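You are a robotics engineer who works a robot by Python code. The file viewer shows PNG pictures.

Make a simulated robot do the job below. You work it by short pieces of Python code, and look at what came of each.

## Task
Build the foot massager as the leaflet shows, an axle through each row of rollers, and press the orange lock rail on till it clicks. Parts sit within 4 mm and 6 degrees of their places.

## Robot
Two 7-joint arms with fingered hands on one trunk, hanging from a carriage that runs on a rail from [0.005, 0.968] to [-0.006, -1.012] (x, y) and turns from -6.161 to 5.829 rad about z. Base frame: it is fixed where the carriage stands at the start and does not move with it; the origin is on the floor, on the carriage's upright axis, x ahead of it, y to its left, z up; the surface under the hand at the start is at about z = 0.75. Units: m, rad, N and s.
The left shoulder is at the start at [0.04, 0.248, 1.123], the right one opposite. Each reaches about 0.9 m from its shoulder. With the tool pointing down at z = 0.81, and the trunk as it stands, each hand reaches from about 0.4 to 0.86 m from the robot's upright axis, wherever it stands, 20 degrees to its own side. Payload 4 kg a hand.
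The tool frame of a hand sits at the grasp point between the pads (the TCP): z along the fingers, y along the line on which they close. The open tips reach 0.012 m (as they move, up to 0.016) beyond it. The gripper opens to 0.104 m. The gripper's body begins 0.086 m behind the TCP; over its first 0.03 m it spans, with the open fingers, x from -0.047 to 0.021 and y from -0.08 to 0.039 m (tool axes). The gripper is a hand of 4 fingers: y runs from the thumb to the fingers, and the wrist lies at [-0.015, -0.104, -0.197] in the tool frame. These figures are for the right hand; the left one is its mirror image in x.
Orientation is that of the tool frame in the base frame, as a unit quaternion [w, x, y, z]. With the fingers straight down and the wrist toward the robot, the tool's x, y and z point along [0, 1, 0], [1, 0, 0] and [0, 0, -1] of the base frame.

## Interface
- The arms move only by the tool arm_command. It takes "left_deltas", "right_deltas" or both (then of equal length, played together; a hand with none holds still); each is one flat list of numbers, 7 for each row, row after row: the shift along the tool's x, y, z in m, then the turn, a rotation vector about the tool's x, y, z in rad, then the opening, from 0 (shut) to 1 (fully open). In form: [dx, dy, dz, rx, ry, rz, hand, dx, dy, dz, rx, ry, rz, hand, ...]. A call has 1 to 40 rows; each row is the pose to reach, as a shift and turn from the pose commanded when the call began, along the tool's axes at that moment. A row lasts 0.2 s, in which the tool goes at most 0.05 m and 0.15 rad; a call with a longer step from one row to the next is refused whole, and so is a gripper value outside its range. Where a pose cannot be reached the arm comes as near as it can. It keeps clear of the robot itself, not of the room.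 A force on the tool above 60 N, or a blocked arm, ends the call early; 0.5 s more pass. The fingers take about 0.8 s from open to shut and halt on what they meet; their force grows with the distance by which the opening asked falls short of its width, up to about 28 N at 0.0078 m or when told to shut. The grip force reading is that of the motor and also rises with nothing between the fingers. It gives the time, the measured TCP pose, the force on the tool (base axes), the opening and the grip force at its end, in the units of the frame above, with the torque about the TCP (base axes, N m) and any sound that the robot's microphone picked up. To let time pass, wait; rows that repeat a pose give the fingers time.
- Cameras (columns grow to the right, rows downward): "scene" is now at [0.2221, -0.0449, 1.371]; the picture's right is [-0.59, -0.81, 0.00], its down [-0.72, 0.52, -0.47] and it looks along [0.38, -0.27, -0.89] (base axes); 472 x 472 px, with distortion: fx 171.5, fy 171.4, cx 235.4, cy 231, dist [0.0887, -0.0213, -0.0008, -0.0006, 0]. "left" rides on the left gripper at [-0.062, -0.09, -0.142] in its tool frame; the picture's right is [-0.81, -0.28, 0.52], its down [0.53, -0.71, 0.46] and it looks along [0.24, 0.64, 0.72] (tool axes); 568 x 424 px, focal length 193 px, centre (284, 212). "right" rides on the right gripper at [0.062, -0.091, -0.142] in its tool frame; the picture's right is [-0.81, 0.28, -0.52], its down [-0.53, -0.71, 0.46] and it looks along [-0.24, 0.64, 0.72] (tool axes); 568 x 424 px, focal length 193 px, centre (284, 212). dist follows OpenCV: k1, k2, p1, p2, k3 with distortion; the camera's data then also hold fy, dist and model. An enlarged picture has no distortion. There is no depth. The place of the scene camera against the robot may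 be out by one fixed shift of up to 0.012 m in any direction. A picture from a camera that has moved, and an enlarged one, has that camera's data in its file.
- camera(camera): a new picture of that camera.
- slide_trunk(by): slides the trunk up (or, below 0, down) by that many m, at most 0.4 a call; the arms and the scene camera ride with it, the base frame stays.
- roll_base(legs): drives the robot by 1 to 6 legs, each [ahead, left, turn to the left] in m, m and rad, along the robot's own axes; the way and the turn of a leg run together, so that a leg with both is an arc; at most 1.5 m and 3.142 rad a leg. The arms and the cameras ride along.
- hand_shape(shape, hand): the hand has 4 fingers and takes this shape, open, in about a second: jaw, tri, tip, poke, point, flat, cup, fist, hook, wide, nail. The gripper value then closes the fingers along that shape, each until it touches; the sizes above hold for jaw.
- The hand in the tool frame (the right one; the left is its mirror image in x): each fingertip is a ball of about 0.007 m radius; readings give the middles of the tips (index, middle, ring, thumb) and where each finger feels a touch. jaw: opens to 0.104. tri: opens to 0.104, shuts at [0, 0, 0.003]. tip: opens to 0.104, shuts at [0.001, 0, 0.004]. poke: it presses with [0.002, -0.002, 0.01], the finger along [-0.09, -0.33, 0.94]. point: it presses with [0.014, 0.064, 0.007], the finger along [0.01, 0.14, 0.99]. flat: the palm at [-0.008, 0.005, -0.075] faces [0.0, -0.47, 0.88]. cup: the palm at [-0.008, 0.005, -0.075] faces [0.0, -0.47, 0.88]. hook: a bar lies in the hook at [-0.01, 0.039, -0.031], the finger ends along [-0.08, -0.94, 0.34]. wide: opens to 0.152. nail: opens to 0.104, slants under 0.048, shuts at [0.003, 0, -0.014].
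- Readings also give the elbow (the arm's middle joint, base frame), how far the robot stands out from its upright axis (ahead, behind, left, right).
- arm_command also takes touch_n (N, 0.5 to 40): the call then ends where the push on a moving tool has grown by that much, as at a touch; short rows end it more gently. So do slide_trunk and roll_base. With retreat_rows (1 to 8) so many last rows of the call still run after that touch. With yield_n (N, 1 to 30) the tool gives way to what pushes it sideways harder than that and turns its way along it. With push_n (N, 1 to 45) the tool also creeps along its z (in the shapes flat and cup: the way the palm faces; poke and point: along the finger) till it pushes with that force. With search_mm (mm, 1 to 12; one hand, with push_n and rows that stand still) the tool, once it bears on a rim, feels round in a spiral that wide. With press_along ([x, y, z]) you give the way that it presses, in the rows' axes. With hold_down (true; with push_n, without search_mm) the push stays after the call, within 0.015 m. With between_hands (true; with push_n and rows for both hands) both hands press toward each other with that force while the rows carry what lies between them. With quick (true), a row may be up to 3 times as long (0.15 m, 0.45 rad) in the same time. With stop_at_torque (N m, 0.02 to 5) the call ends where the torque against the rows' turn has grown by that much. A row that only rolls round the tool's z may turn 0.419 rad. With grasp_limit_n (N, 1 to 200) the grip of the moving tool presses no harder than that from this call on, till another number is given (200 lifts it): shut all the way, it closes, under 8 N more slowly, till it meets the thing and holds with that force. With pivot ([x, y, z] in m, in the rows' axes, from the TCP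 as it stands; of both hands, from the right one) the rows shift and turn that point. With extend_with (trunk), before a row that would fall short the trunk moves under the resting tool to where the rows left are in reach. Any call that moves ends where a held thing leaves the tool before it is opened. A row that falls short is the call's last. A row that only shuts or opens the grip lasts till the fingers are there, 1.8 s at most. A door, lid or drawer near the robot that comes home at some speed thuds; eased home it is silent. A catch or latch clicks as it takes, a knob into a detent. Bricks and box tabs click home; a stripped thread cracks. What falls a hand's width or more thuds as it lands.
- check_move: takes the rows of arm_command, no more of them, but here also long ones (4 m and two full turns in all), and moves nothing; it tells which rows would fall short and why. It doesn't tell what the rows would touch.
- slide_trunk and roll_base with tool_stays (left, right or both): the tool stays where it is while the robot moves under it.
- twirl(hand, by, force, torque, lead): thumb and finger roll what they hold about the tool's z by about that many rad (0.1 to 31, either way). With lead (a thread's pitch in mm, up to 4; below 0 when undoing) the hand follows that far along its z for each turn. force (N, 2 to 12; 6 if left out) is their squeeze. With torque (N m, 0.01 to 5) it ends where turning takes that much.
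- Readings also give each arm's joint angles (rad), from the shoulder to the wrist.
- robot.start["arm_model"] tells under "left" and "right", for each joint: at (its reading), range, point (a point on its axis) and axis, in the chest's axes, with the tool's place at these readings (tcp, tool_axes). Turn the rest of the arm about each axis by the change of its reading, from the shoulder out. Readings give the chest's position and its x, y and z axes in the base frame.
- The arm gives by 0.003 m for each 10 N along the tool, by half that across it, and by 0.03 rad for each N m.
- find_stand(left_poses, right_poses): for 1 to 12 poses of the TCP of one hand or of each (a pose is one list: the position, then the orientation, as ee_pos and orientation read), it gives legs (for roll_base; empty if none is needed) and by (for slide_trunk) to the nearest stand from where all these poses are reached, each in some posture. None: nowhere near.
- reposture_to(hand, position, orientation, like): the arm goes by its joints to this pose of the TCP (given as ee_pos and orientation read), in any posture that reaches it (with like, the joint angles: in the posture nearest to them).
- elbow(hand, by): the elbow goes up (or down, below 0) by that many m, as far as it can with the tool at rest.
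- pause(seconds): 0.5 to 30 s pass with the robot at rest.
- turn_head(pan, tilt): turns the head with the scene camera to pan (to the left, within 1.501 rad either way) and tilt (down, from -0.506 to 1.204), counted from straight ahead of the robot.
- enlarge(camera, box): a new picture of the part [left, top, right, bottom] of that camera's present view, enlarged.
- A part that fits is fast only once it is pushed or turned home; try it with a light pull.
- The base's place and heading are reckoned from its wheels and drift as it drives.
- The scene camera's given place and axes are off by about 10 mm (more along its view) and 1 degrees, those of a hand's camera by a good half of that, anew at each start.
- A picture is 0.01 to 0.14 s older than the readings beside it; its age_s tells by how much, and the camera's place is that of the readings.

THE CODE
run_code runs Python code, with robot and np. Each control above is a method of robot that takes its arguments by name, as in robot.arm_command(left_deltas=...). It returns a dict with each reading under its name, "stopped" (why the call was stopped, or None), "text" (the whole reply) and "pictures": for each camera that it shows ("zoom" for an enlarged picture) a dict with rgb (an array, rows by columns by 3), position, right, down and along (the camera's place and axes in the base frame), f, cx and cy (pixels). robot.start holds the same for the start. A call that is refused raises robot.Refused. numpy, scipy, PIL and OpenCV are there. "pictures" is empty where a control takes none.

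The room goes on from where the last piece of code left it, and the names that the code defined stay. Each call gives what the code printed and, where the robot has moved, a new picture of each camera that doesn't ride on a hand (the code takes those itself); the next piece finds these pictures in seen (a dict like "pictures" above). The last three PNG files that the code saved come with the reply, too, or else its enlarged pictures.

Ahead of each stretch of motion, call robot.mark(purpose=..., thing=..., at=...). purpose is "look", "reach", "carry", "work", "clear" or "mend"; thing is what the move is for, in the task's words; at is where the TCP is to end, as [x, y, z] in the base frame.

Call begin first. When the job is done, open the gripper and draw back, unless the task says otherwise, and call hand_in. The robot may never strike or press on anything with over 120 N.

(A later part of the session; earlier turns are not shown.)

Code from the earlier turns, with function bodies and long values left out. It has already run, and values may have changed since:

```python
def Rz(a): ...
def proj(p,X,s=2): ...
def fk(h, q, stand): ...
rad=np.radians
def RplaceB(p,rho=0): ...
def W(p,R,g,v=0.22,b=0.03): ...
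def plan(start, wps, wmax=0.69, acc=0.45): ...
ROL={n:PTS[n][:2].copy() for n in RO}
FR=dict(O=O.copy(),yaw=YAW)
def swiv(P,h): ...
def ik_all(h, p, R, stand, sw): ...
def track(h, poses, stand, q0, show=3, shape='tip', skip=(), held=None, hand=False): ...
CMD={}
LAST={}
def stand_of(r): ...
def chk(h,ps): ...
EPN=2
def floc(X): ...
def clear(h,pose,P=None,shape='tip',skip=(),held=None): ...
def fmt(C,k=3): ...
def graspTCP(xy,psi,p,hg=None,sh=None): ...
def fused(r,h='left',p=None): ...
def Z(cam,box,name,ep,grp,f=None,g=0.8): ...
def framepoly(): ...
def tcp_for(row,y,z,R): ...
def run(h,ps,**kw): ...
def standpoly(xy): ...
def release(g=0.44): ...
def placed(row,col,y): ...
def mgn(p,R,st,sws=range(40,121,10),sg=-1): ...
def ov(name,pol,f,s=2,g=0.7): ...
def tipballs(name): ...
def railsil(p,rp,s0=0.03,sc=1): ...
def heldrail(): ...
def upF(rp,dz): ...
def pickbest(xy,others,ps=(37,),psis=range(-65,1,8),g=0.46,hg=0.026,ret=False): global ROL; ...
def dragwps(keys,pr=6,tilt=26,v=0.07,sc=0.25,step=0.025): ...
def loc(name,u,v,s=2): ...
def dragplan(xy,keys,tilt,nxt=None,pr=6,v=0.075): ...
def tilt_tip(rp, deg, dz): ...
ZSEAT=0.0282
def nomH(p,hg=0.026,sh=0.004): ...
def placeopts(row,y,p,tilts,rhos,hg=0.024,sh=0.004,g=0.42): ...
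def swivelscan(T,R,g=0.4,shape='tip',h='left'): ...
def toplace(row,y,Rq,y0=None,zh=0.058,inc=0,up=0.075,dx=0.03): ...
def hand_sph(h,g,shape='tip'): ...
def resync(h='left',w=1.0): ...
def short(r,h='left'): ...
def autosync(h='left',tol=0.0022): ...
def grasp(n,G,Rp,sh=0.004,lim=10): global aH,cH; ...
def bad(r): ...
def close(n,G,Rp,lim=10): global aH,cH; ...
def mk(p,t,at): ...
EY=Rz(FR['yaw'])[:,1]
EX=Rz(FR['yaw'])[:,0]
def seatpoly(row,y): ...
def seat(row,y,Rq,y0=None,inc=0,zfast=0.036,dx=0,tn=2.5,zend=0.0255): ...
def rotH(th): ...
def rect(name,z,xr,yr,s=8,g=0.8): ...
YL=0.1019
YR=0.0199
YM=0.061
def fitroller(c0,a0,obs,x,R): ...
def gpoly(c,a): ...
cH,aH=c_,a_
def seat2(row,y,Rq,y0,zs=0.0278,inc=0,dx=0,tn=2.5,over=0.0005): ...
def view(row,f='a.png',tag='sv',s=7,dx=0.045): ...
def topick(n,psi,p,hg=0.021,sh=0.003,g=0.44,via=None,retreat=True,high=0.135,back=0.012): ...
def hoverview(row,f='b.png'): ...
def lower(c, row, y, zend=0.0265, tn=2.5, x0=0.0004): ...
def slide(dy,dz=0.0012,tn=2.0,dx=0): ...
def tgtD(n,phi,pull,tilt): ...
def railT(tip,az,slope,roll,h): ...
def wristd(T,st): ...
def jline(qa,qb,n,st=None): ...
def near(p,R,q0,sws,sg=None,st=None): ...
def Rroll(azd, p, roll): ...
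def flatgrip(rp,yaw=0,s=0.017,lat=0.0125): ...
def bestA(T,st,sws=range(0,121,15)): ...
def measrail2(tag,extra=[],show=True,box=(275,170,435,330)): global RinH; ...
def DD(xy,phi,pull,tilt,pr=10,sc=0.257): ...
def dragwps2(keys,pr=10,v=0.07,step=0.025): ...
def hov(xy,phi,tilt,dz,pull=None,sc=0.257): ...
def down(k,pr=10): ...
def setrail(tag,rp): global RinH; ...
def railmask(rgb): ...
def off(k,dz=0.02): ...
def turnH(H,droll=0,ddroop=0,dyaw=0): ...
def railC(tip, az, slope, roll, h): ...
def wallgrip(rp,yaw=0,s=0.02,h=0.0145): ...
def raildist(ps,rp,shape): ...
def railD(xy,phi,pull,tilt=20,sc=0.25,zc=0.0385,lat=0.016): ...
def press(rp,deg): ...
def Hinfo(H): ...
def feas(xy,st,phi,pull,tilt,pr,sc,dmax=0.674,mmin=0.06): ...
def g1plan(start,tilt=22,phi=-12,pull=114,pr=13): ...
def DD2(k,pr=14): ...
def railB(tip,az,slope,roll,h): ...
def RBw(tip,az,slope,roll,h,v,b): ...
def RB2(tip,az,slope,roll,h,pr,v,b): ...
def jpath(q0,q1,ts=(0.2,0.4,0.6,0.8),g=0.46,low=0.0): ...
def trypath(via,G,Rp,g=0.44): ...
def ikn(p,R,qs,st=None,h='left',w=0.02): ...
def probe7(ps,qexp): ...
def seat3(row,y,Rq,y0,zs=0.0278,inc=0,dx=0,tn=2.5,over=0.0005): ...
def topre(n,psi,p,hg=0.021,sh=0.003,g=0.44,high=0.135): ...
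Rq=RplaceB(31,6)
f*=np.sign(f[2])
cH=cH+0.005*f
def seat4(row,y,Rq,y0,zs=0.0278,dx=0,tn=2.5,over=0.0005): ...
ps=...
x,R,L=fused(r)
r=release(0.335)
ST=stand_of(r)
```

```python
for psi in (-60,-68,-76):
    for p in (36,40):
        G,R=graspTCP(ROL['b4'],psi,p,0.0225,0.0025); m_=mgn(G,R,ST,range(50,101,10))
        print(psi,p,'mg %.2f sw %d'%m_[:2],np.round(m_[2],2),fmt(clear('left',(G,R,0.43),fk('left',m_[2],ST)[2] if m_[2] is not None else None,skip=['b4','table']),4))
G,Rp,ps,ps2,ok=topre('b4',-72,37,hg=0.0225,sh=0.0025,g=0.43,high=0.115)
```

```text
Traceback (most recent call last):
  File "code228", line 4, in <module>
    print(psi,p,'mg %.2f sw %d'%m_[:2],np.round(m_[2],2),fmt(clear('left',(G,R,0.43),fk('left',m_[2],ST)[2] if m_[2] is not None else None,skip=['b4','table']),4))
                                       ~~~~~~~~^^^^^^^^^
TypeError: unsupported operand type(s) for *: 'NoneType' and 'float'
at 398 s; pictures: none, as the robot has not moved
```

```python
for psi in (-52,-60,-68,-76,-84):
    for p in (36,42):
        G,R=graspTCP(ROL['b4'],psi,p,0.0225,0.0025)
        print(psi,p,fmt(clear('left',(G,R,0.43),skip=['b4','table']),4),[(sw,np.round(q,1).tolist()) for sw in (60,85) for q in ik_all('left',G,R,ST,rad(sw)) if q[5]<0][:3])
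```

```text
-52 36 thumb/rail 7 palm/rail 7 palm/5M 11 curl/rail 11 [(85, [-0.8, 1.4, 0.5, 1.6, 0.3, -0.9, 2.7])]
-52 42 thumb/rail 10 curl/rail 13 palm/rail 16 palm/5M 23 [(60, [-0.2, 1.8, -0.4, 1.6, 0.5, -0.8, 2.9]), (85, [-0.8, 1.4, 0.5, 1.6, 0.4, -1.0, 2.5])]
-60 36 thumb/rail 8 palm/rail 13 flange/5L 13 flange/5M 14 [(85, [2.2, 1.8, -2.4, 1.6, 0.3, -0.7, 2.6]), (85, [-1.0, 1.4, 0.7, 1.6, 0.3, -0.7, 2.6])]
-60 42 thumb/rail 10 curl/rail 20 palm/rail 22 tipT/rail 25 [(60, [0.1, 1.8, -0.6, 1.6, 0.5, -0.7, 2.8]), (85, [2.2, 1.7, -2.4, 1.6, 0.5, -0.8, 2.4]), (85, [-1.0, 1.4, 0.7, 1.6, 0.5, -0.8, 2.4])]
-68 36 thumb/rail 10 palm/rail 15 flange/5L 15 flange/5M 19 [(60, [0.4, 1.8, -0.9, 1.6, 0.2, -0.5, 3.0]), (85, [2.1, 1.8, -2.4, 1.6, 0.4, -0.6, 2.4]), (85, [-1.0, 1.3, 0.8, 1.6, 0.4, -0.6, 2.4])]
-68 42 thumb/rail 12 tipT/rail 24 palm/rail 25 curl/rail 27 [(60, [0.2, 1.8, -0.8, 1.6, 0.5, -0.5, 2.7]), (85, [2.1, 1.8, -2.3, 1.6, 0.6, -0.6, 2.2]), (85, [-1.1, 1.4, 0.8, 1.6, 0.6, -0.6, 2.2])]
-76 36 thumb/rail 13 flange/wallL 19 flange/5L 20 palm/rail 21 [(60, [0.5, 1.8, -1.1, 1.5, 0.1, -0.3, 3.0]), (85, [2.1, 1.8, -2.3, 1.5, 0.6, -0.4, 2.1]), (85, [-1.0, 1.3, 0.8, 1.5, 0.6, -0.4, 2.1])]
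-76 42 thumb/rail 14 tipT/rail 24 palm/rail 30 flange/5L 33 [(60, [0.3, 1.8, -0.9, 1.5, 0.5, -0.3, 2.6]), (85, [2.1, 1.8, -2.3, 1.5, 0.7, -0.5, 2.0]), (85, [-1.1, 1.4, 0.9, 1.5, 0.7, -0.5, 2.0])]
-84 36 thumb/rail 16 flange/wallL 22 tipT/rail 24 palm/rail 26 [(85, [2.1, 1.8, -2.4, 1.4, 1.1, -0.3, 1.5]), (85, [-1.0, 1.3, 0.8, 1.4, 1.1, -0.3, 1.5])]
-84 42 thumb/rail 17 tipT/rail 24 flange/wallL 35 palm/rail 37 [(60, [0.4, 1.8, -0.9, 1.4, 0.8, -0.1, 2.2]), (85, [2.1, 1.8, -2.3, 1.4, 1.1, -0.4, 1.5]), (85, [-1.1, 1.4, 0.9, 1.4, 1.1, -0.4, 1.5])]
at 398 s; pictures: none, as the robot has not moved
```

```python
def approach(n,psi,p,thing,hg=0.021,sh=0.003,g=0.44,high=0.125,go=True):
    global ST
    G,Rp,ps,ps2,ok=topre(n,psi,p,hg,sh,g,high)
    if not ok or not go: return G,Rp,False
    mk('reach',thing,G); r=run('left',ps); short(r); ST=stand_of(r); q=r['left_joint angles']
    sw=np.degrees(swiv(fk('left',np.array(q),ST)[2],'left')); print('sw',round(sw))
    if bad(r) or sw>105 or q[5]>0: return G,Rp,False
    x=fused(r,'left',robot.camera(camera='left')['pictures']['left'])[0]; d=(CMD['left'][0]-x)*0.9; print('corr',np.round(d*1000,1))
    G=G+d; ps2=plan(CMD['left'],[W(G-0.008*Rp[:,2]+[0,0,0.006],Rp,g,0.09,0.008),W(G,Rp,g,0.05)]); c=chk('left',ps2)
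    if not c.startswith('every'): print(c); return G,Rp,False
    r=run('left',ps2); short(r); x=fused(r,'left',robot.camera(camera='left')['pictures']['left'])[0]; print('left over',np.round((x-(G-d))*1000,1))
    Z('left',[265,190,385,300],'lg',EPN,'lg'); ov('lg',standpoly(ROL[n])+tipballs('lg'),'a.png',1.2)
    return G,Rp,not bad(r)
G,Rp,ok=approach('b4',-58,41,'brown roller',hg=0.0225,sh=0.0025,g=0.43,high=0.115); print(ok); view(2,'b.png',dx=0.08)
```

```text
14 every row is in reach
(array([ 0.4041,  1.7046, -0.8544,  1.6204,  0.4538, -0.7436,  2.7446]), 'n=18 bad [] marg [0.9 0.4 1.6 0.4 1.4 0.3 0.3] sw 59..67 | thumb/rail 10@17 tipF/2L 10@0 tipT/2L 11@0 fing/3M 15@0 tipT/1L 17@0 tipF/3M 17@0 curl/rail 18@17 tipF/wallL 19@0 palm/rail 19@17')
  off: pos [-1.2  1.6 -5.6] rot [0.   0.73 0.26]
  t 401.7 stop None F [0.1, -0.7, 0.3] w 0.0442 gf 0.0 q [0.572, 1.803, -0.976, 1.712, 0.552, -0.763, 2.679] elb [0.5246, 0.2166, 1.0657] []
sw 67
corr [ 1.1 -1.2  5.1]
  off: pos [-0.1  1.9 -5.2] rot [0.3  0.62 0.43]
  t 402.7 stop None F [-0.9, -0.2, 0.5] w 0.0442 gf 0.1 q [0.559, 1.689, -0.979, 1.618, 0.475, -0.759, 2.695] elb [0.5382, 0.2001, 1.0384] []
left over [ 0.6  0.5 -0.3]
True
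at 403 s; pictures: scene, a.png, b.png
```

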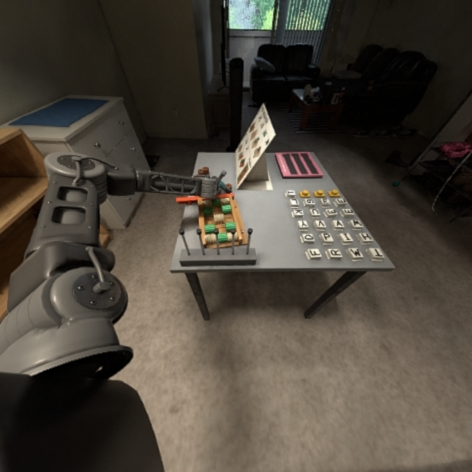

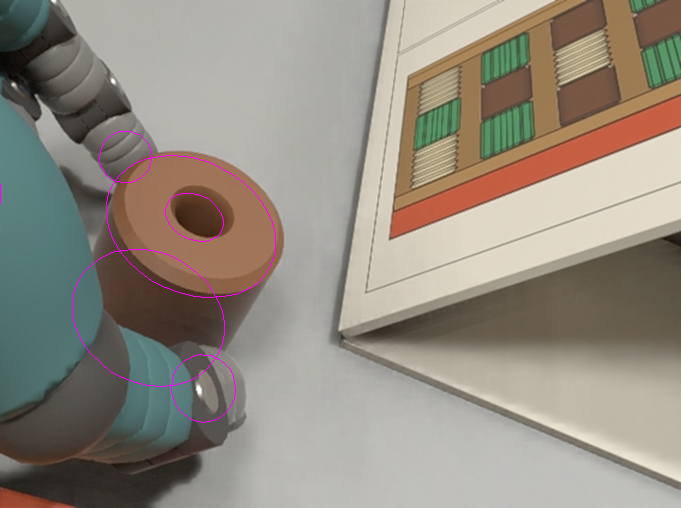

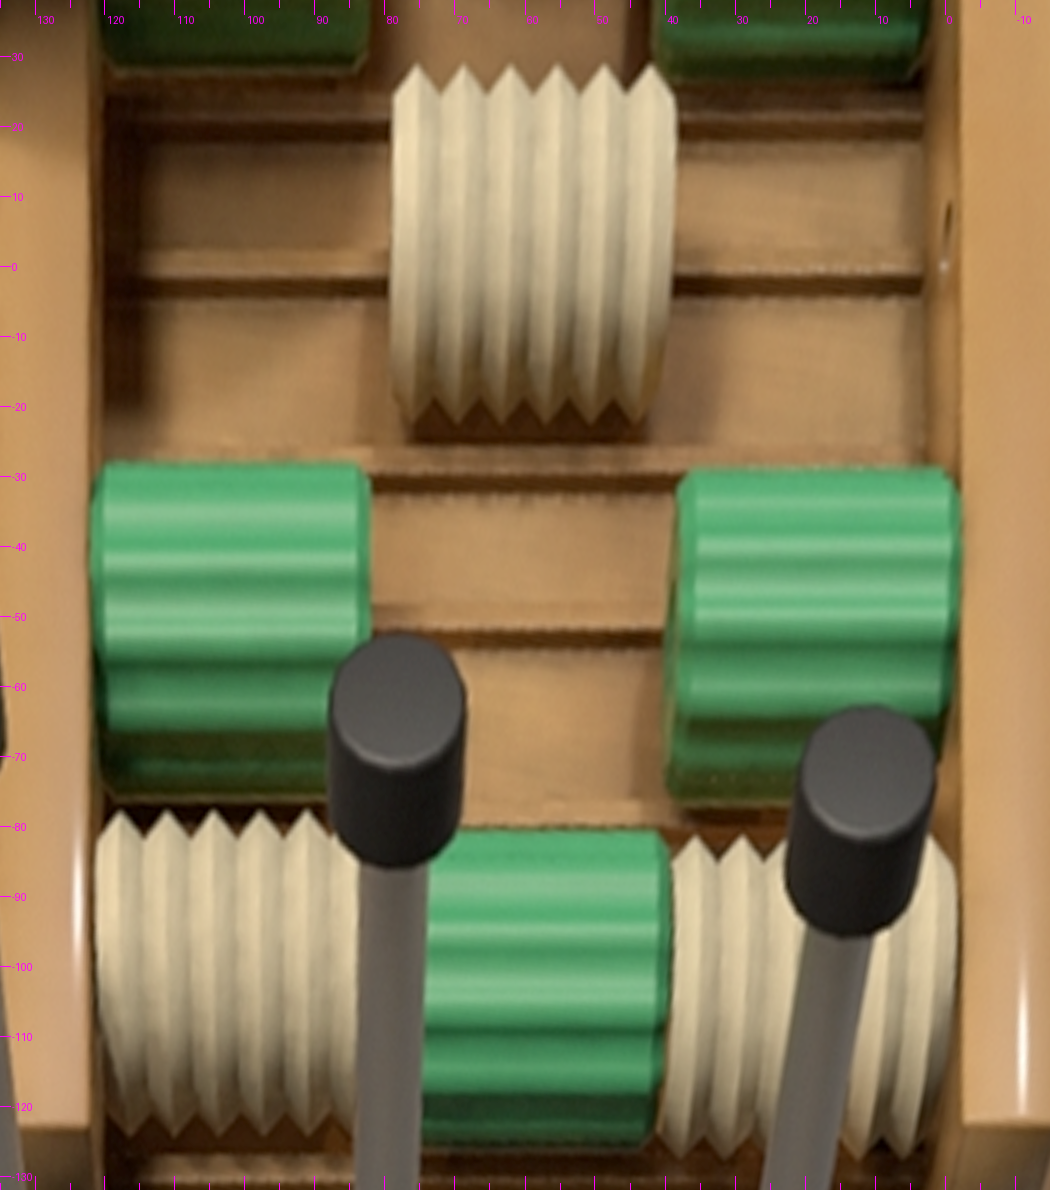

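```python
ROL['b4']=0.5*ROL['b4']+0.5*loc('lg',203,211,1.2); print(ROL['b4'])
r=close('b4',G,Rp)
Rq=RplaceB(37,-2); ps,ok=toplace(3,0.1005,Rq,zh=0.069,up=0.075,dx=0.03)
if ok:
    mk('carry','brown roller',tcp_for(3,YL,ZSEAT,Rq))
    r=run('left',ps); short(r); print(bad(r)); c=hoverview(3)
```

```text
[ 0.8944 -0.1511]
  off: pos [-0.3  2.3 -4.7] rot [0.26 0.46 0.31]
  t 403.8 stop None F [-0.1, 0.1, 1.0] w 0.0316 gf 9.7 q [0.559, 1.691, -0.979, 1.62, 0.476, -0.759, 2.695] elb [0.5382, 0.2001, 1.0384] ['left_touch: [[0.0003, 0.0156, 0.0038], -, -, [-0.0007, -0.0178, 0.0036]]']
cH [ 0.0012 -0.0017  0.0094] sh 0.0034499020421817866
16 every row is in reach
(array([-0.3652,  2.1717, -0.0353,  1.9729,  1.362 , -1.6637,  1.6083]), 'n=16 bad [] marg [0.8 0.4 1.6 0.5 1.5 0.3 0.3] sw 49..69 | held/3M 9@15 held/wallL 13@15 held/leaflet 23@0 tipT/3M 26@15 tipF/3M 26@15 held/4L 26@15 held/2L 26@15')
  off: pos [-1.5  0.3 -1. ] rot [0.24 0.34 0.38]
  t 407.9 stop None F [0.3, -0.4, -0.9] w 0.0291 gf 4.5 q [-0.368, 2.105, 0.007, 1.97, 1.323, -1.728, 1.595] elb [0.5323, 0.1075, 1.1582] ['left_touch: [[-0.0007, 0.0168, 0.0048], -, -, [-0.0009, -0.0177, 0.0043]]']
False
model [-0.0016  0.101   0.0681]
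at 408 s; pictures: scene, b.png, a.png
```

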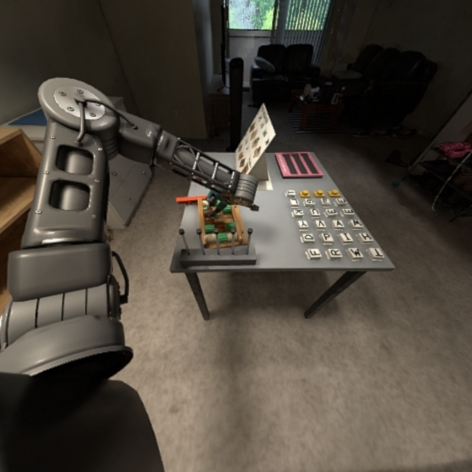

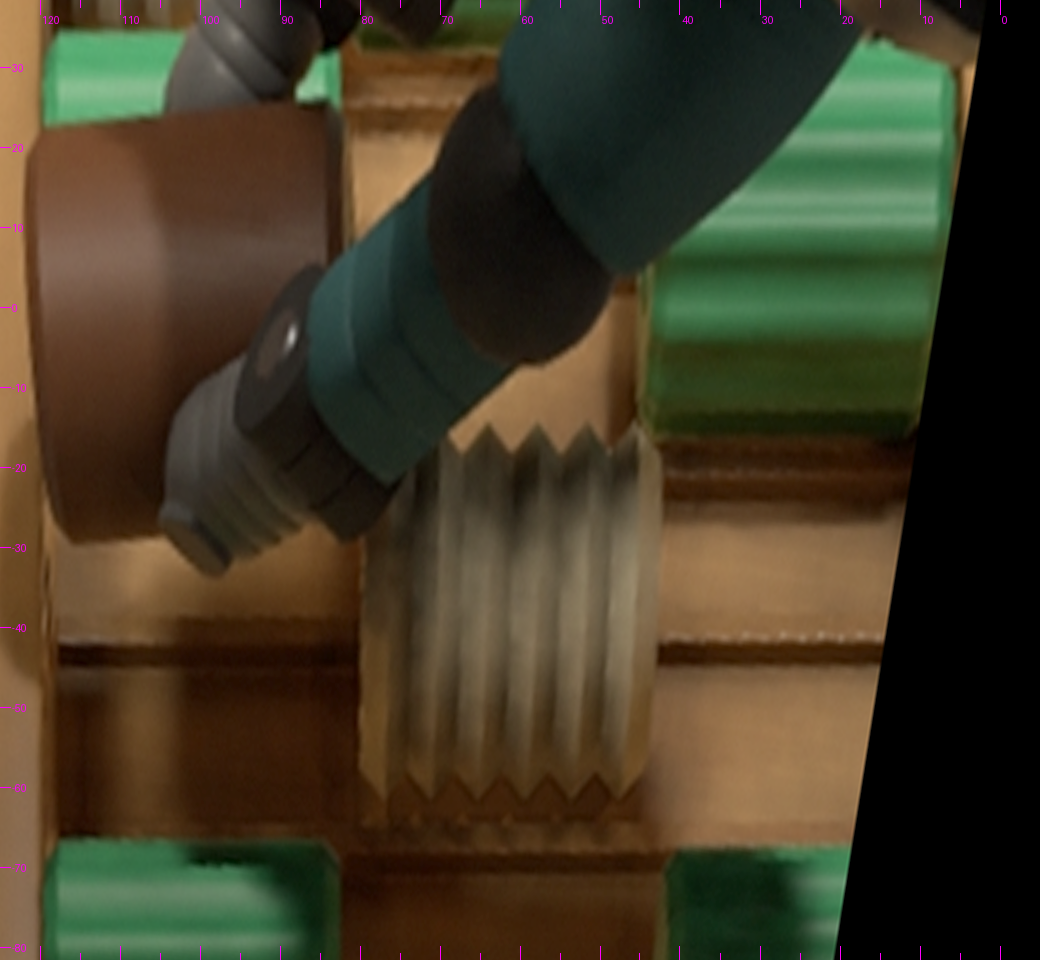

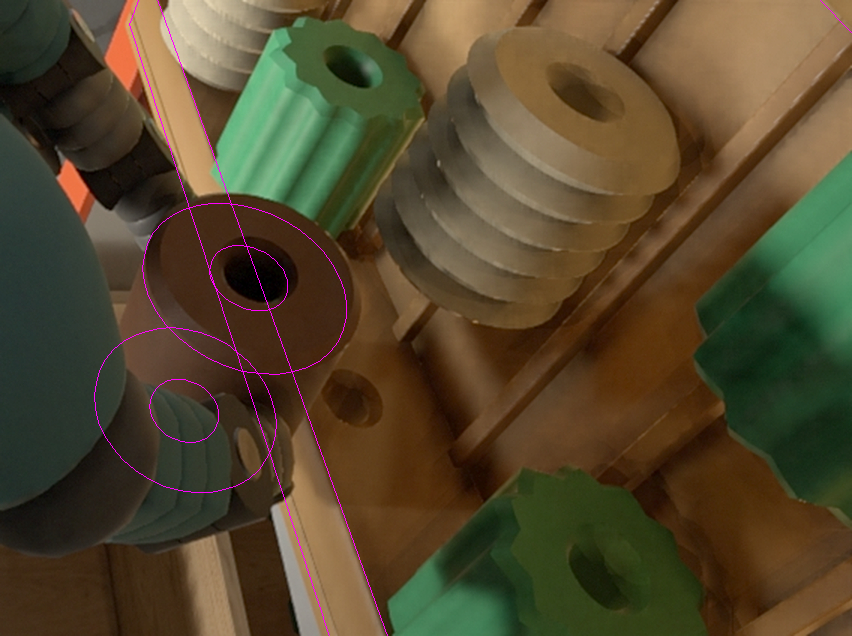

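```python
r,ok=lower([-0.002,0.1013,0.0675],3,0.100); print(ok); short(r); view(3)
```

```text
off: pos [-0.7  0.3 13. ] rot [-0.05  0.34  0.55]
seat [0.0016 0.0996 0.0411] [-0.5, 0.7, -0.4] stopped in row 9 (left hand):  12 q [-0.459, 2.093, 0.033, 1.95, 1.297, -1.693, 1.632] ['left_touch: [[-0.0012, 0.0143, 0.0047], -, -, [-0.0027, -0.0165, 0.0045]]']
False
  t 410.1 stop stopped in row 9 (left hand): the force on the tool changed by as much as was asked; the commanded pose now lies on the row's line, as far along as the tool got F [-0.5, 0.7, -0.4] w 0.0246 gf 6.2 q [-0.459, 2.093, 0.033, 1.95, 1.297, -1.693, 1.632] elb [0.5384, 0.0963, 1.149] ['left_touch: [[-0.0012, 0.0143, 0.0047], -, -, [-0.0027, -0.0165, 0.0045]]']
at 410 s; pictures: scene, a.png
```

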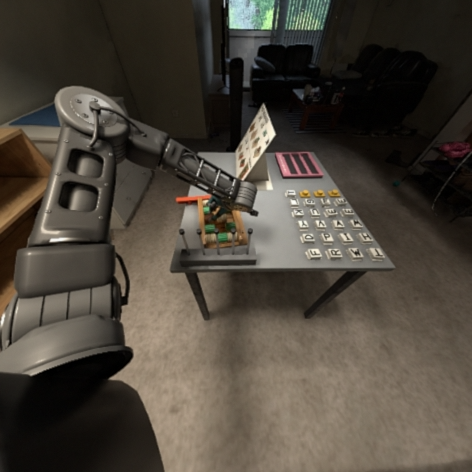

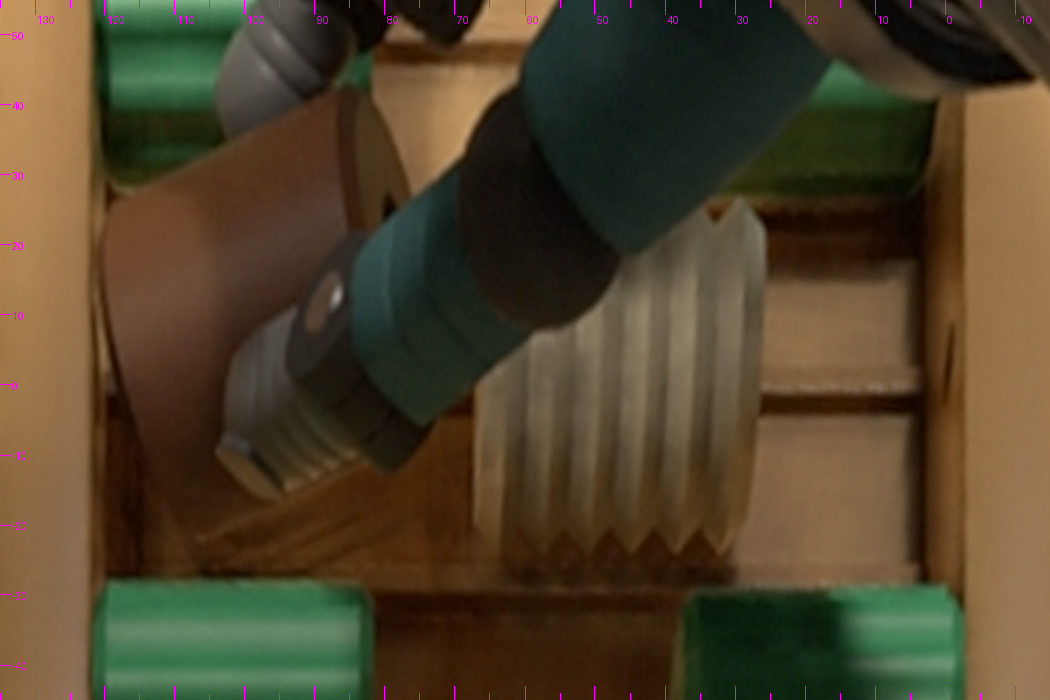

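```python
x,R,_=fused(r); Z('left',[255,180,395,310],'lv',EPN,'lv'); ov('lv',gpoly(x+R@cH,R@aH)+framepoly(),'a.png',1.5,g=0.55)
uv=proj(robot.camera(camera='scene')['pictures']['scene'],x+R@cH,1)[0]
Z('scene',[uv[0]-16,uv[1]-16,uv[0]+16,uv[1]+16],'sv',EPN,'sv'); ov('sv',gpoly(x+R@cH,R@aH)+framepoly(),'b.png',2,g=0.55)
```

```text
at 410 s; pictures: a.png, b.png
```

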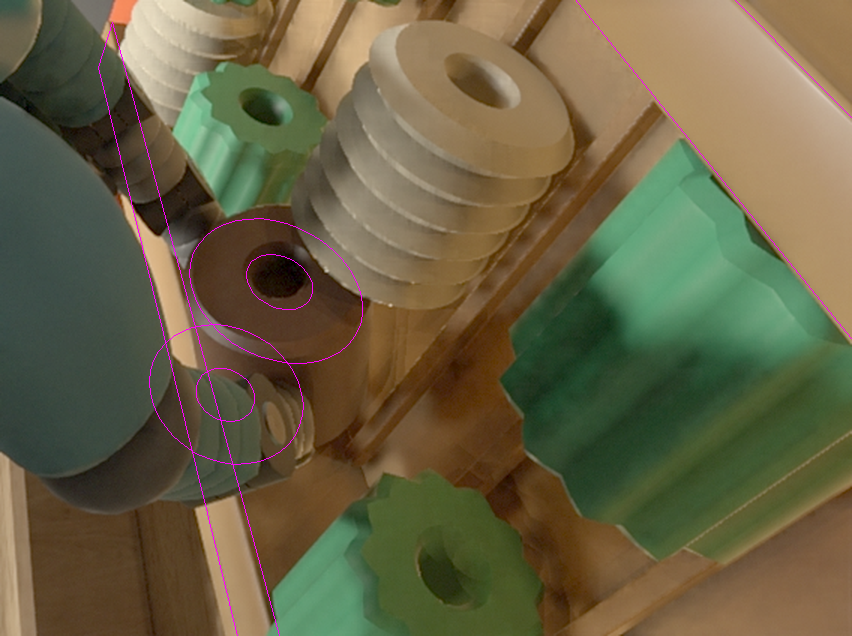

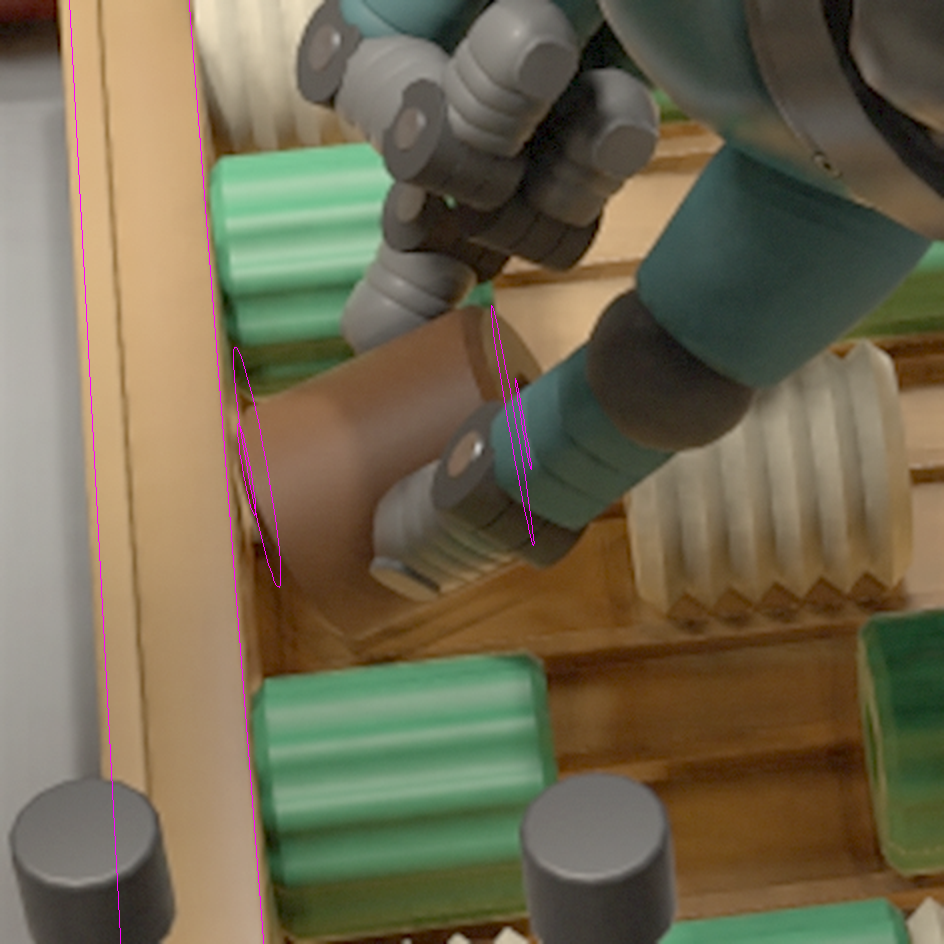

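```python
a0=R.T@(EY*np.cos(rad(30))-np.array([0,0,np.sin(rad(30))])); a0*=np.sign(a0@aH); print(R@aH,R@a0)
c_,a_=fitroller(cH,a0,[('lv',-1,281,270,1.5),('sv',1,288,527,2),('sv',-1,540,415,2)],x,R)
print(floc(x+R@c_),Rz(FR['yaw']).T@R@a_,'pinch',floc(x+R@np.array(r['left_fingertips'])[[0,3]].mean(0)))
ov('lv',gpoly(x+R@c_,R@a_)+framepoly(),'a.png',1.5,g=0.55); ov('sv',gpoly(x+R@c_,R@a_)+framepoly(),'b.png',2,g=0.55)
```

```text
[-0.1501  0.9862 -0.0697] [-0.1238  0.8571 -0.5   ]
[-6.   0.   2.2] [-8.4  2.3] [-0.   0.2  0.4 -0.3 -0.3  0.1]
[0.0019 0.0962 0.0357] [-0.0444  0.9283 -0.3691] pinch [0.0023 0.0948 0.0448]
at 410 s; pictures: a.png, b.png
```

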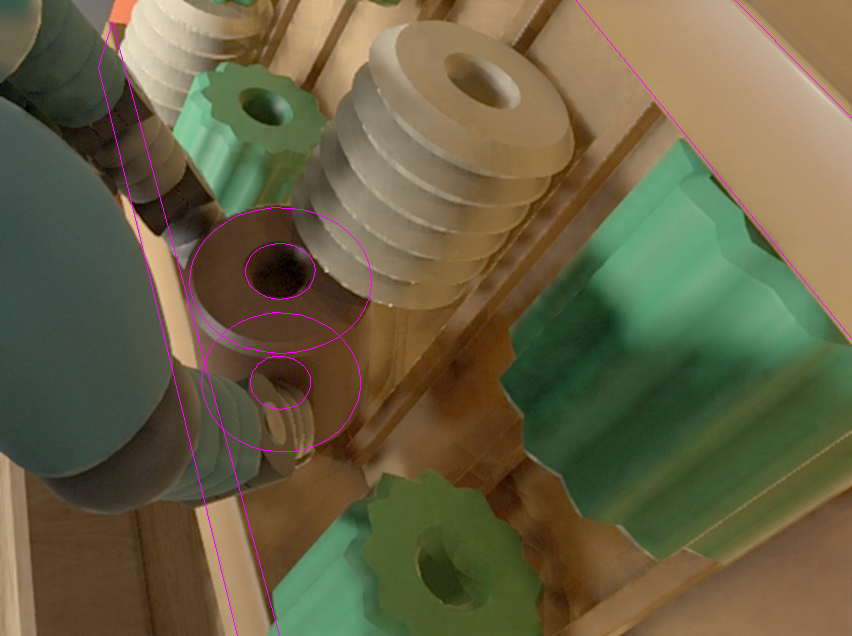

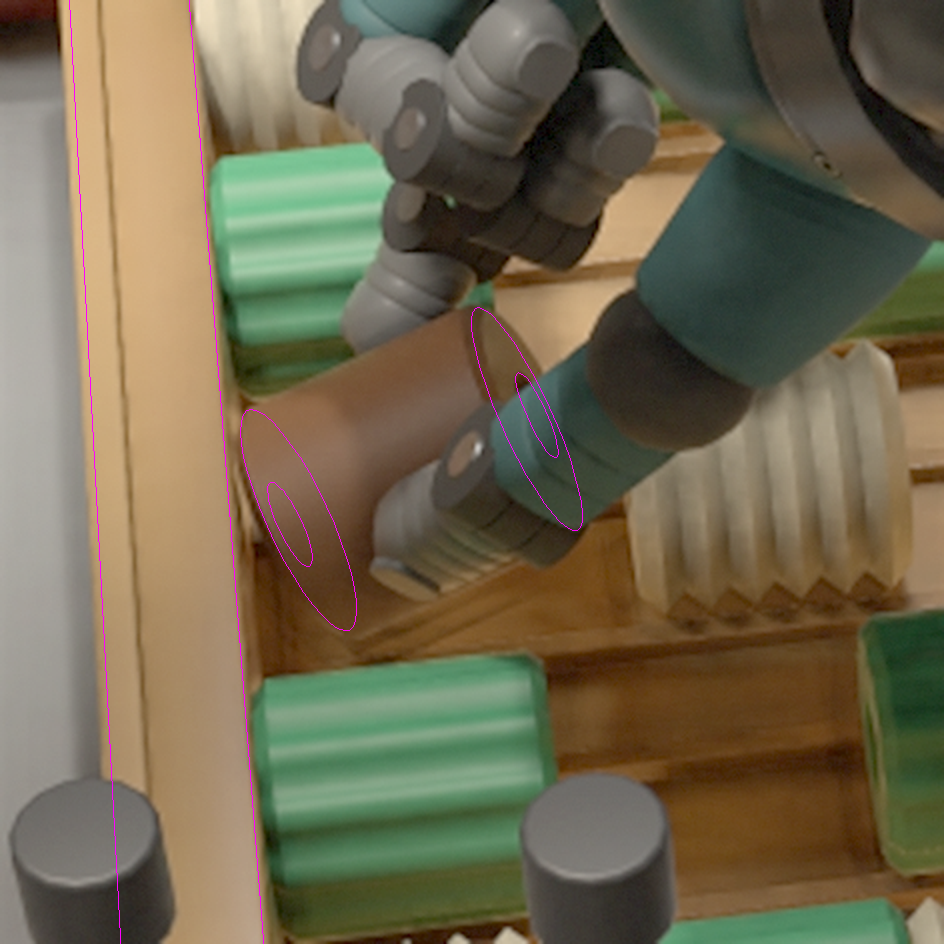

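```python
resync(); P0=CMD['left']; mk('mend','brown roller, laid flat in its cradle',P0[0]+EY*0.002-[0,0,0.009])
def rel(dx,dy,dz,v=0.015,b=0.001,g=0,R=None): return W(P0[0]+EX*dx+EY*dy+np.array([0,0,dz]),P0[1] if R is None else R,g,v,b)
ps=plan(P0,[rel(-0.0005,-0.001,-0.0025),rel(-0.001,-0.005,-0.005),rel(-0.0015,-0.008,-0.007),rel(-0.0015,-0.010,-0.0095)],acc=0.15)
r=run('left',ps,touch_n=3.0); short(r); x,R,_=fused(r); print('pinch',floc(x+R@np.array(r['left_fingertips'])[[0,3]].mean(0))); view(3)
```

```text
off: pos [1.1 0.3 0.8] rot [0.03 0.27 0.52]
  t 411.9 stop stopped in row 5 (left hand): the force on the tool changed by as much as was asked; the commanded pose now lies on the row's line, as far along as the tool got F [-0.7, 0.1, 2.3] w 0.0264 gf 5.7 q [-0.536, 2.11, 0.087, 1.92, 1.309, -1.679, 1.646] elb [0.5402, 0.0845, 1.1419] ['left_touch: [[-0.0014, 0.0149, 0.0052], -, -, [0.0005, -0.0168, 0.0045]]']
pinch [0.002  0.0858 0.0368]
at 412 s; pictures: scene, a.png
```

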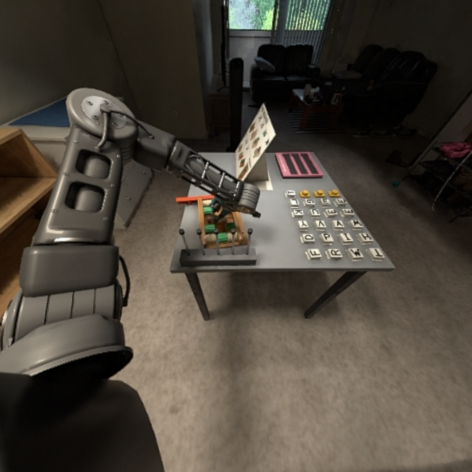

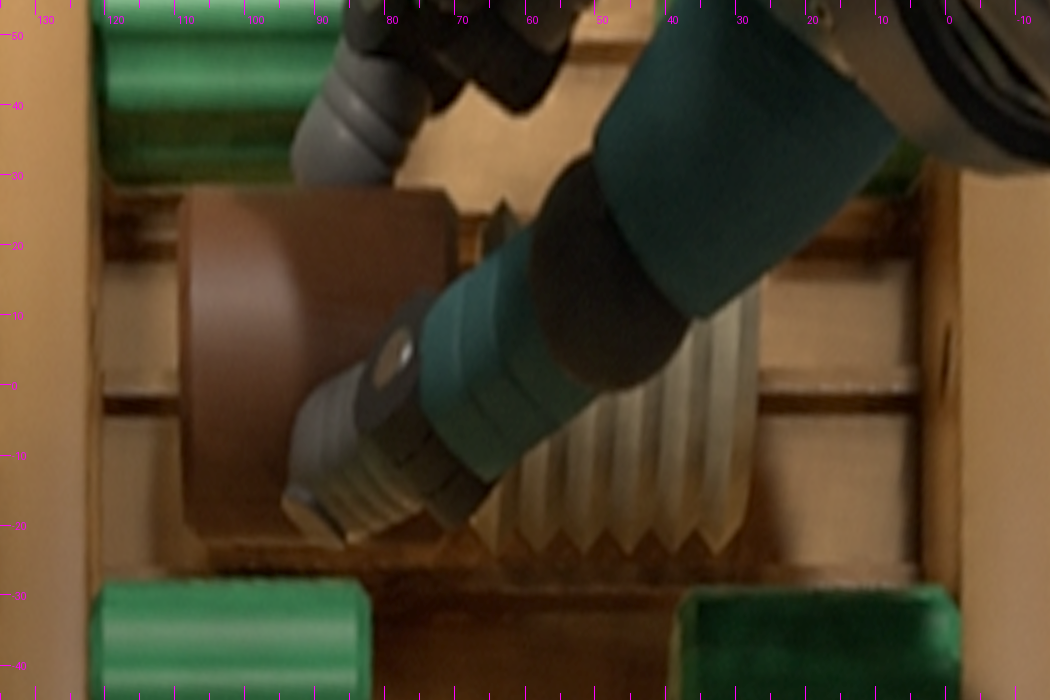

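```python
placed(3,'L',0.090); placed(3,'M',0.047)
P0=CMD['left']; t=np.array(r['left_fingertips'])[[0,3]].mean(0); pin=floc(x+R@t); print(pin)
d=np.array([0.0003,0.048,0.0315])-pin
ps=[(P0[0],P0[1],0.37)]+plan((P0[0],P0[1],0.37),[rel(d[0],d[1]*0.3,0.001,0.06,0.005,0.38),rel(d[0],d[1]*0.85,d[2]*0.6,0.06,0.004,0.38),rel(d[0],d[1],d[2],0.04,0,0.38)],acc=0.25)
print(chk('left',ps).split('\n')[0]); print(track('left',ps,ST,r['left_joint angles'],hand=True,show=9,skip=['table']))
print(fmt(clear('left',(ps[-1][0]+EY*0.016,ps[-1][1],0.32)),6))
```

```text
[0.002  0.0858 0.0368]
every row is in reach
(array([-0.7242,  2.1525,  0.2673,  1.8172,  1.3272, -1.689 ,  1.6439]), 'n=5 bad [] marg [0.4 0.4 2.3 0.6 1.5 0.3 1.4] sw 51..51 | thumb/2R -2@4 fing/4R 0@4 tipF/4L 2@0 tipT/3L 2@0 tipT/3M 3@4 tipF/3M 3@4 thumb/2L 4@0 tipT/2R 5@4 tipT/2L 5@0')
tipT/3M -0 tipF/3M -0 tipF/3L 3 tipT/3L 3 thumb/3M 5 fing/3M 7
at 412 s; pictures: scene
```

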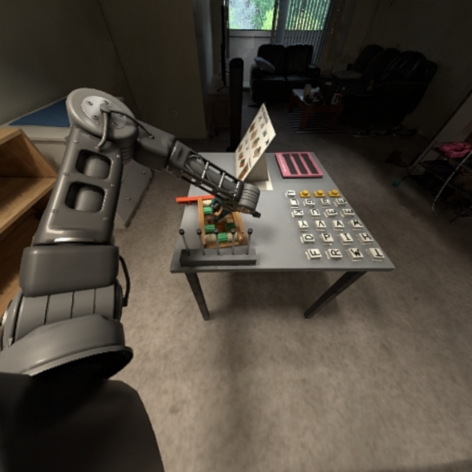

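```python
d=np.array([0.0006,0.054,0.0315])-pin
ps=[(P0[0],P0[1],0.36)]+plan((P0[0],P0[1],0.36),[rel(d[0],d[1]*0.3,0.001,0.06,0.005,0.37),rel(d[0],d[1]*0.85,d[2]*0.6,0.06,0.004,0.37),rel(d[0],d[1],d[2],0.04,0,0.37)],acc=0.25)
print(track('left',ps,ST,r['left_joint angles'],hand=True,show=5,skip=['table']))
mk('mend','cream roller, slid back to the middle of its row',ps[-1][0]+EY*0.016)
r=run('left',ps); short(r)
r=run('left',[(CMD['left'][0],CMD['left'][1],0)],grasp_limit_n=8); short(r)
assert 0.024<r['left_width']<0.037
P0=CMD['left']; ps=plan(P0,[rel(0,0.003,0.0005,0.02),rel(0,0.012,0.0005,0.02),rel(0,0.0175,0.0005,0.01)],acc=0.15)
r=run('left',ps,touch_n=2.5); short(r); view(3)
```

```text
(array([-0.6988,  2.1439,  0.2414,  1.835 ,  1.3218, -1.6865,  1.6469]), 'n=5 bad [] marg [0.5 0.4 2.3 0.6 1.5 0.3 1.4] sw 51..51 | thumb/2R 0@4 fing/4R 1@4 tipT/3L 1@0 tipT/3M 2@4 tipF/4L 2@0')
  off: pos [ 1.  -0.1  0.5] rot [0.14 0.18 0.58]
  t 414.0 stop None F [-1.5, 1.6, 2.0] w 0.0372 gf 0.1 q [-0.686, 2.183, 0.206, 1.826, 1.363, -1.655, 1.651] elb [0.5382, 0.0512, 1.1454] ['left_touch: [[-0.0032, 0.0379, -0.0156], -, -, [-0.0063, -0.0406, -0.0132]]']
  off: pos [ 0.8 -0.4 -0.1] rot [-0.05  0.34  0.55]
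  t 415.1 stop None F [1.1, 0.3, 0.4] w 0.0322 gf 7.9 q [-0.686, 2.182, 0.206, 1.827, 1.363, -1.653, 1.651] elb [0.5366, 0.0486, 1.1465] ['left_touch: [[0.0004, 0.0171, 0.0036], -, -, [-0.0001, -0.0182, 0.0024]]']
  off: pos [ 0.2 -1.4  0.3] rot [0.03 0.32 0.37]
  t 417.2 stop stopped in row 6 (left hand): the force on the tool changed by as much as was asked; the commanded pose now lies on the row's line, as far along as the tool got F [0.2, -1.8, 0.9] w 0.0307 gf 8.1 q [-0.618, 2.14, 0.152, 1.878, 1.332, -1.665, 1.655] elb [0.54, 0.0731, 1.1461] ['left_touch: [[0.0001, 0.0166, 0.0035], -, -, [-0.0003, -0.0179, 0.0032]]']
at 417 s; pictures: scene, a.png
```

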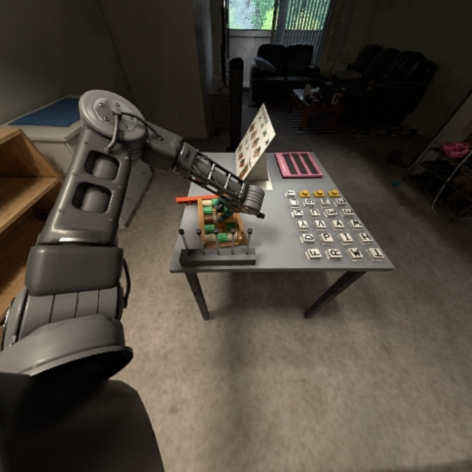

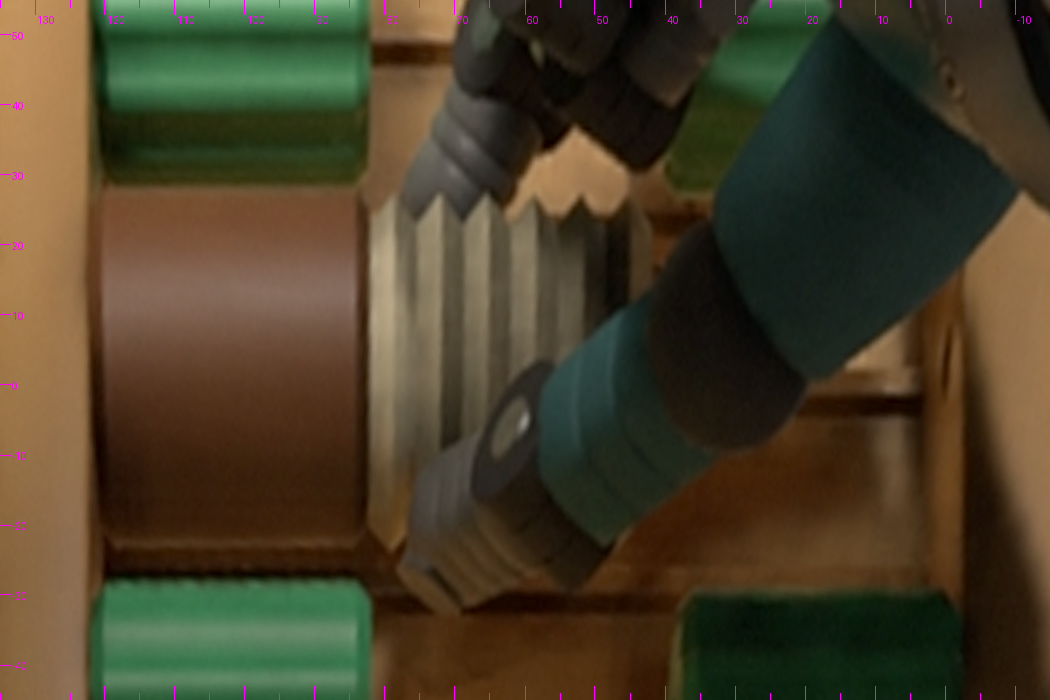

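```python
r=release(0.36); short(r); placed(3,'L',0.1022); placed(3,'M',0.0628); autosync()
for psi in (-20,-28,-36):
    G,R=graspTCP(ROL['b3'],psi,35,0.021,0.0005); m_=mgn(G,R,ST,range(50,101,10))
    print(psi,'mg %.2f sw %d'%m_[:2],fmt(clear('left',(G,R,0.44),skip=['b3']),5))
G,Rp,ok=approach('b3',-30,35,'brown roller',hg=0.0205,sh=0.0,g=0.44,high=0.115); print(ok); view(3,'b.png',dx=0.08)
```

```text
off: pos [-0.1  0.7  0.2] rot [0.04 0.45 0.5 ]
  t 418.3 stop None F [-0.5, 0.1, -0.3] w 0.0373 gf 0.1 q [-0.62, 2.142, 0.152, 1.878, 1.332, -1.667, 1.655] elb [0.5421, 0.0665, 1.145] []
-20 mg 0.34 sw 100 curl/table 11 tipF/table 15 tipT/table 15 thumb/table 21 fing/table 22
-28 mg 0.43 sw 100 curl/table 11 tipF/table 15 tipT/table 15 thumb/table 21 fing/table 22
-36 mg 0.51 sw 100 curl/table 12 tipF/table 15 tipT/table 15 thumb/table 21 fing/table 22
17 every row is in reach
(array([ 0.9987,  1.6881, -1.4756,  1.3883,  0.4306, -0.9017,  2.9627]), 'n=21 bad [] marg [0.6 0.4 1.1 0.6 1.5 0.3 0. ] sw 50..66 | tipT/3M 7@0 tipF/3M 8@0 tipF/4L 15@0 tipT/3L 15@0 tipF/3L 15@0 thumb/3M 15@0 tipT/2L 15@0 thumb/2R 16@0 fing/4R 17@0')
  off: pos [-1.7  3.  -2.4] rot [0.21 0.33 0.69]
  t 422.4 stop None F [-0.1, 0.4, -0.6] w 0.0452 gf 0.0 q [0.564, 1.826, -1.098, 1.517, 0.529, -0.915, 3.011] elb [0.524, 0.22, 1.0762] []
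sw 60
corr [ 1.4 -2.7  2. ]
  off: pos [-1.   3.5 -3.1] rot [0.23 0.43 0.67]
  t 423.6 stop None F [-0.1, -0.4, -0.1] w 0.0452 gf 0.0 q [0.552, 1.696, -1.091, 1.381, 0.471, -0.894, 3.011] elb [0.5382, 0.2033, 1.0347] []
left over [ 0.3  0.6 -1. ]
True
at 424 s; pictures: scene, a.png, b.png
```

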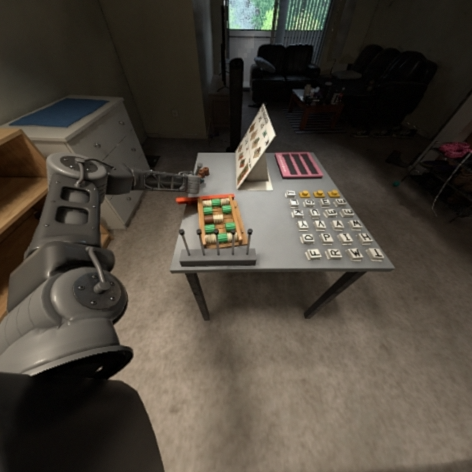

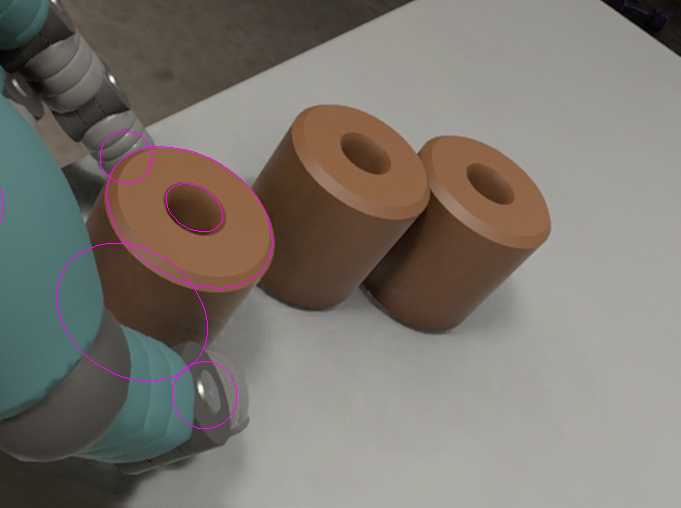

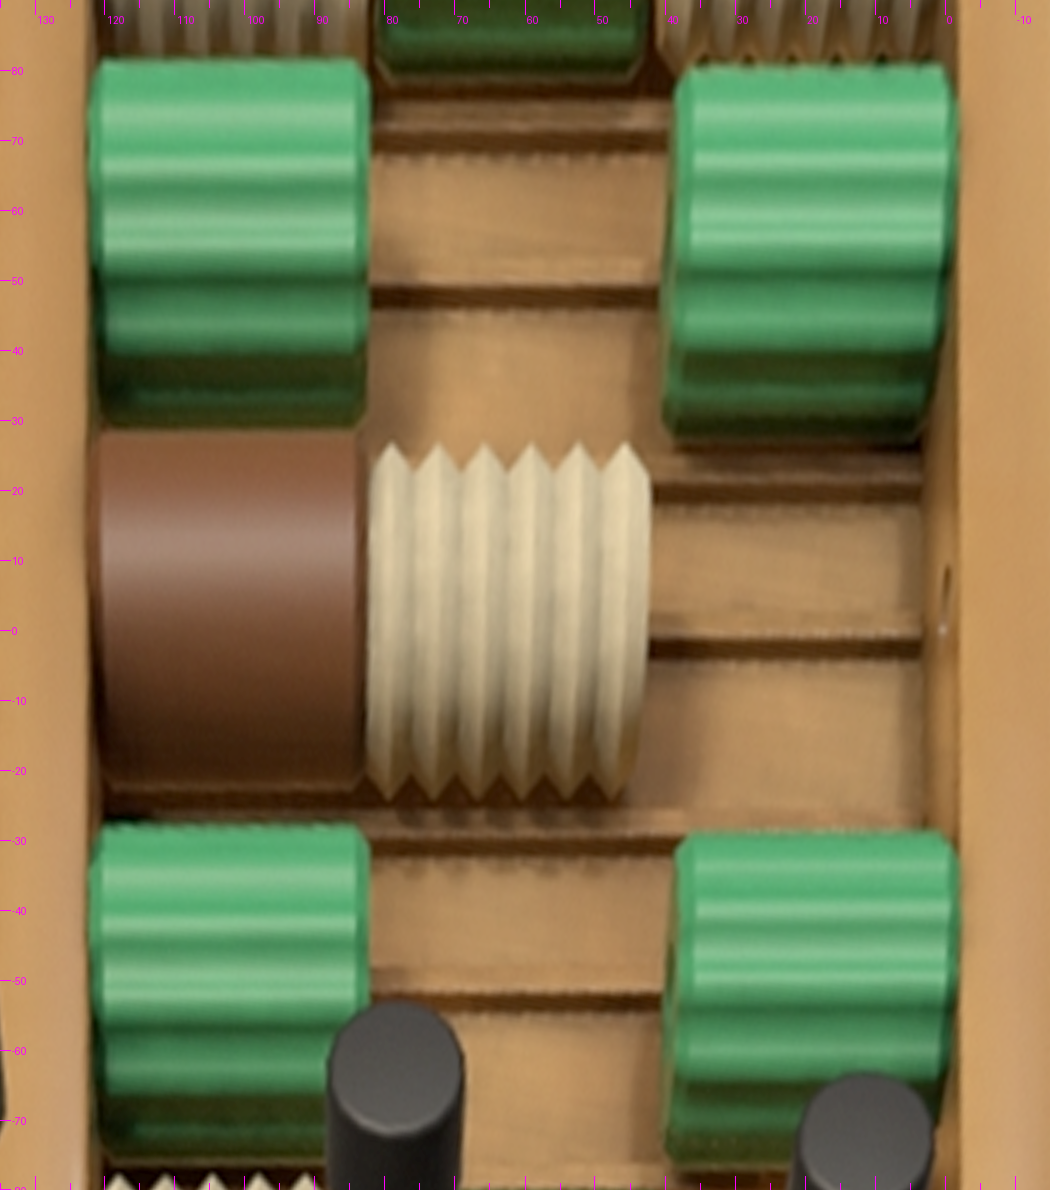

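```python
ROL['b2']=0.5*ROL['b2']+0.5*loc('lg',365,153,1.2); ROL['b1']=0.5*ROL['b1']+0.5*loc('lg',490,183,1.2); print(ROL)
r=close('b3',G,Rp)
Rq=RplaceB(35,-2); ps,ok=toplace(4,0.061,Rq,zh=0.068,up=0.075,dx=0.03)
if ok:
    mk('carry','brown roller',tcp_for(4,YM,ZSEAT,Rq))
    r=run('left',ps); short(r); print(bad(r)); c=hoverview(4)
```

```text
{'b1': array([ 1.0592, -0.0244]), 'b2': array([ 1.0332, -0.0009]), 'b3': array([0.98  , 0.0098])}
  off: pos [-1.3  3.4 -3.2] rot [0.23 0.43 0.67]
  t 425.1 stop None F [-0.4, 0.4, -0.7] w 0.0321 gf 10.3 q [0.552, 1.696, -1.091, 1.382, 0.471, -0.894, 3.012] elb [0.5392, 0.2034, 1.0382] ['left_touch: [[-0.001, 0.0174, 0.0046], -, -, [0.0006, -0.017, 0.0023]]']
cH [0.0012 0.0002 0.0042] sh -1.6699255537970027e-06
18 every row is in reach
(array([-0.5389,  2.1504,  0.102 ,  1.7473,  1.3287, -1.607 ,  1.5025]), 'n=18 bad [] marg [0.6 0.4 1.5 0.8 1.5 0.4 0. ] sw 50..62 | held/4L 9@17 held/4R 9@17 held/b2 15@0 tipT/4R 24@17 tipF/4R 24@17 held/5M 26@17 held/3M 26@17')
  off: pos [ 0.2  0.2 -1. ] rot [0.24 0.47 0.74]
  t 429.9 stop None F [0.7, -0.2, -0.1] w 0.0319 gf 10.1 q [1.836, 1.381, -1.95, 1.733, 0.894, -1.998, 1.309] elb [0.5665, 0.1234, 1.0308] ['left_touch: [[-0.0009, 0.0172, 0.0037], -, -, [0.0001, -0.0172, 0.0022]]']
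False
model [0.0522 0.0612 0.067 ]
at 430 s; pictures: scene, b.png, a.png
```

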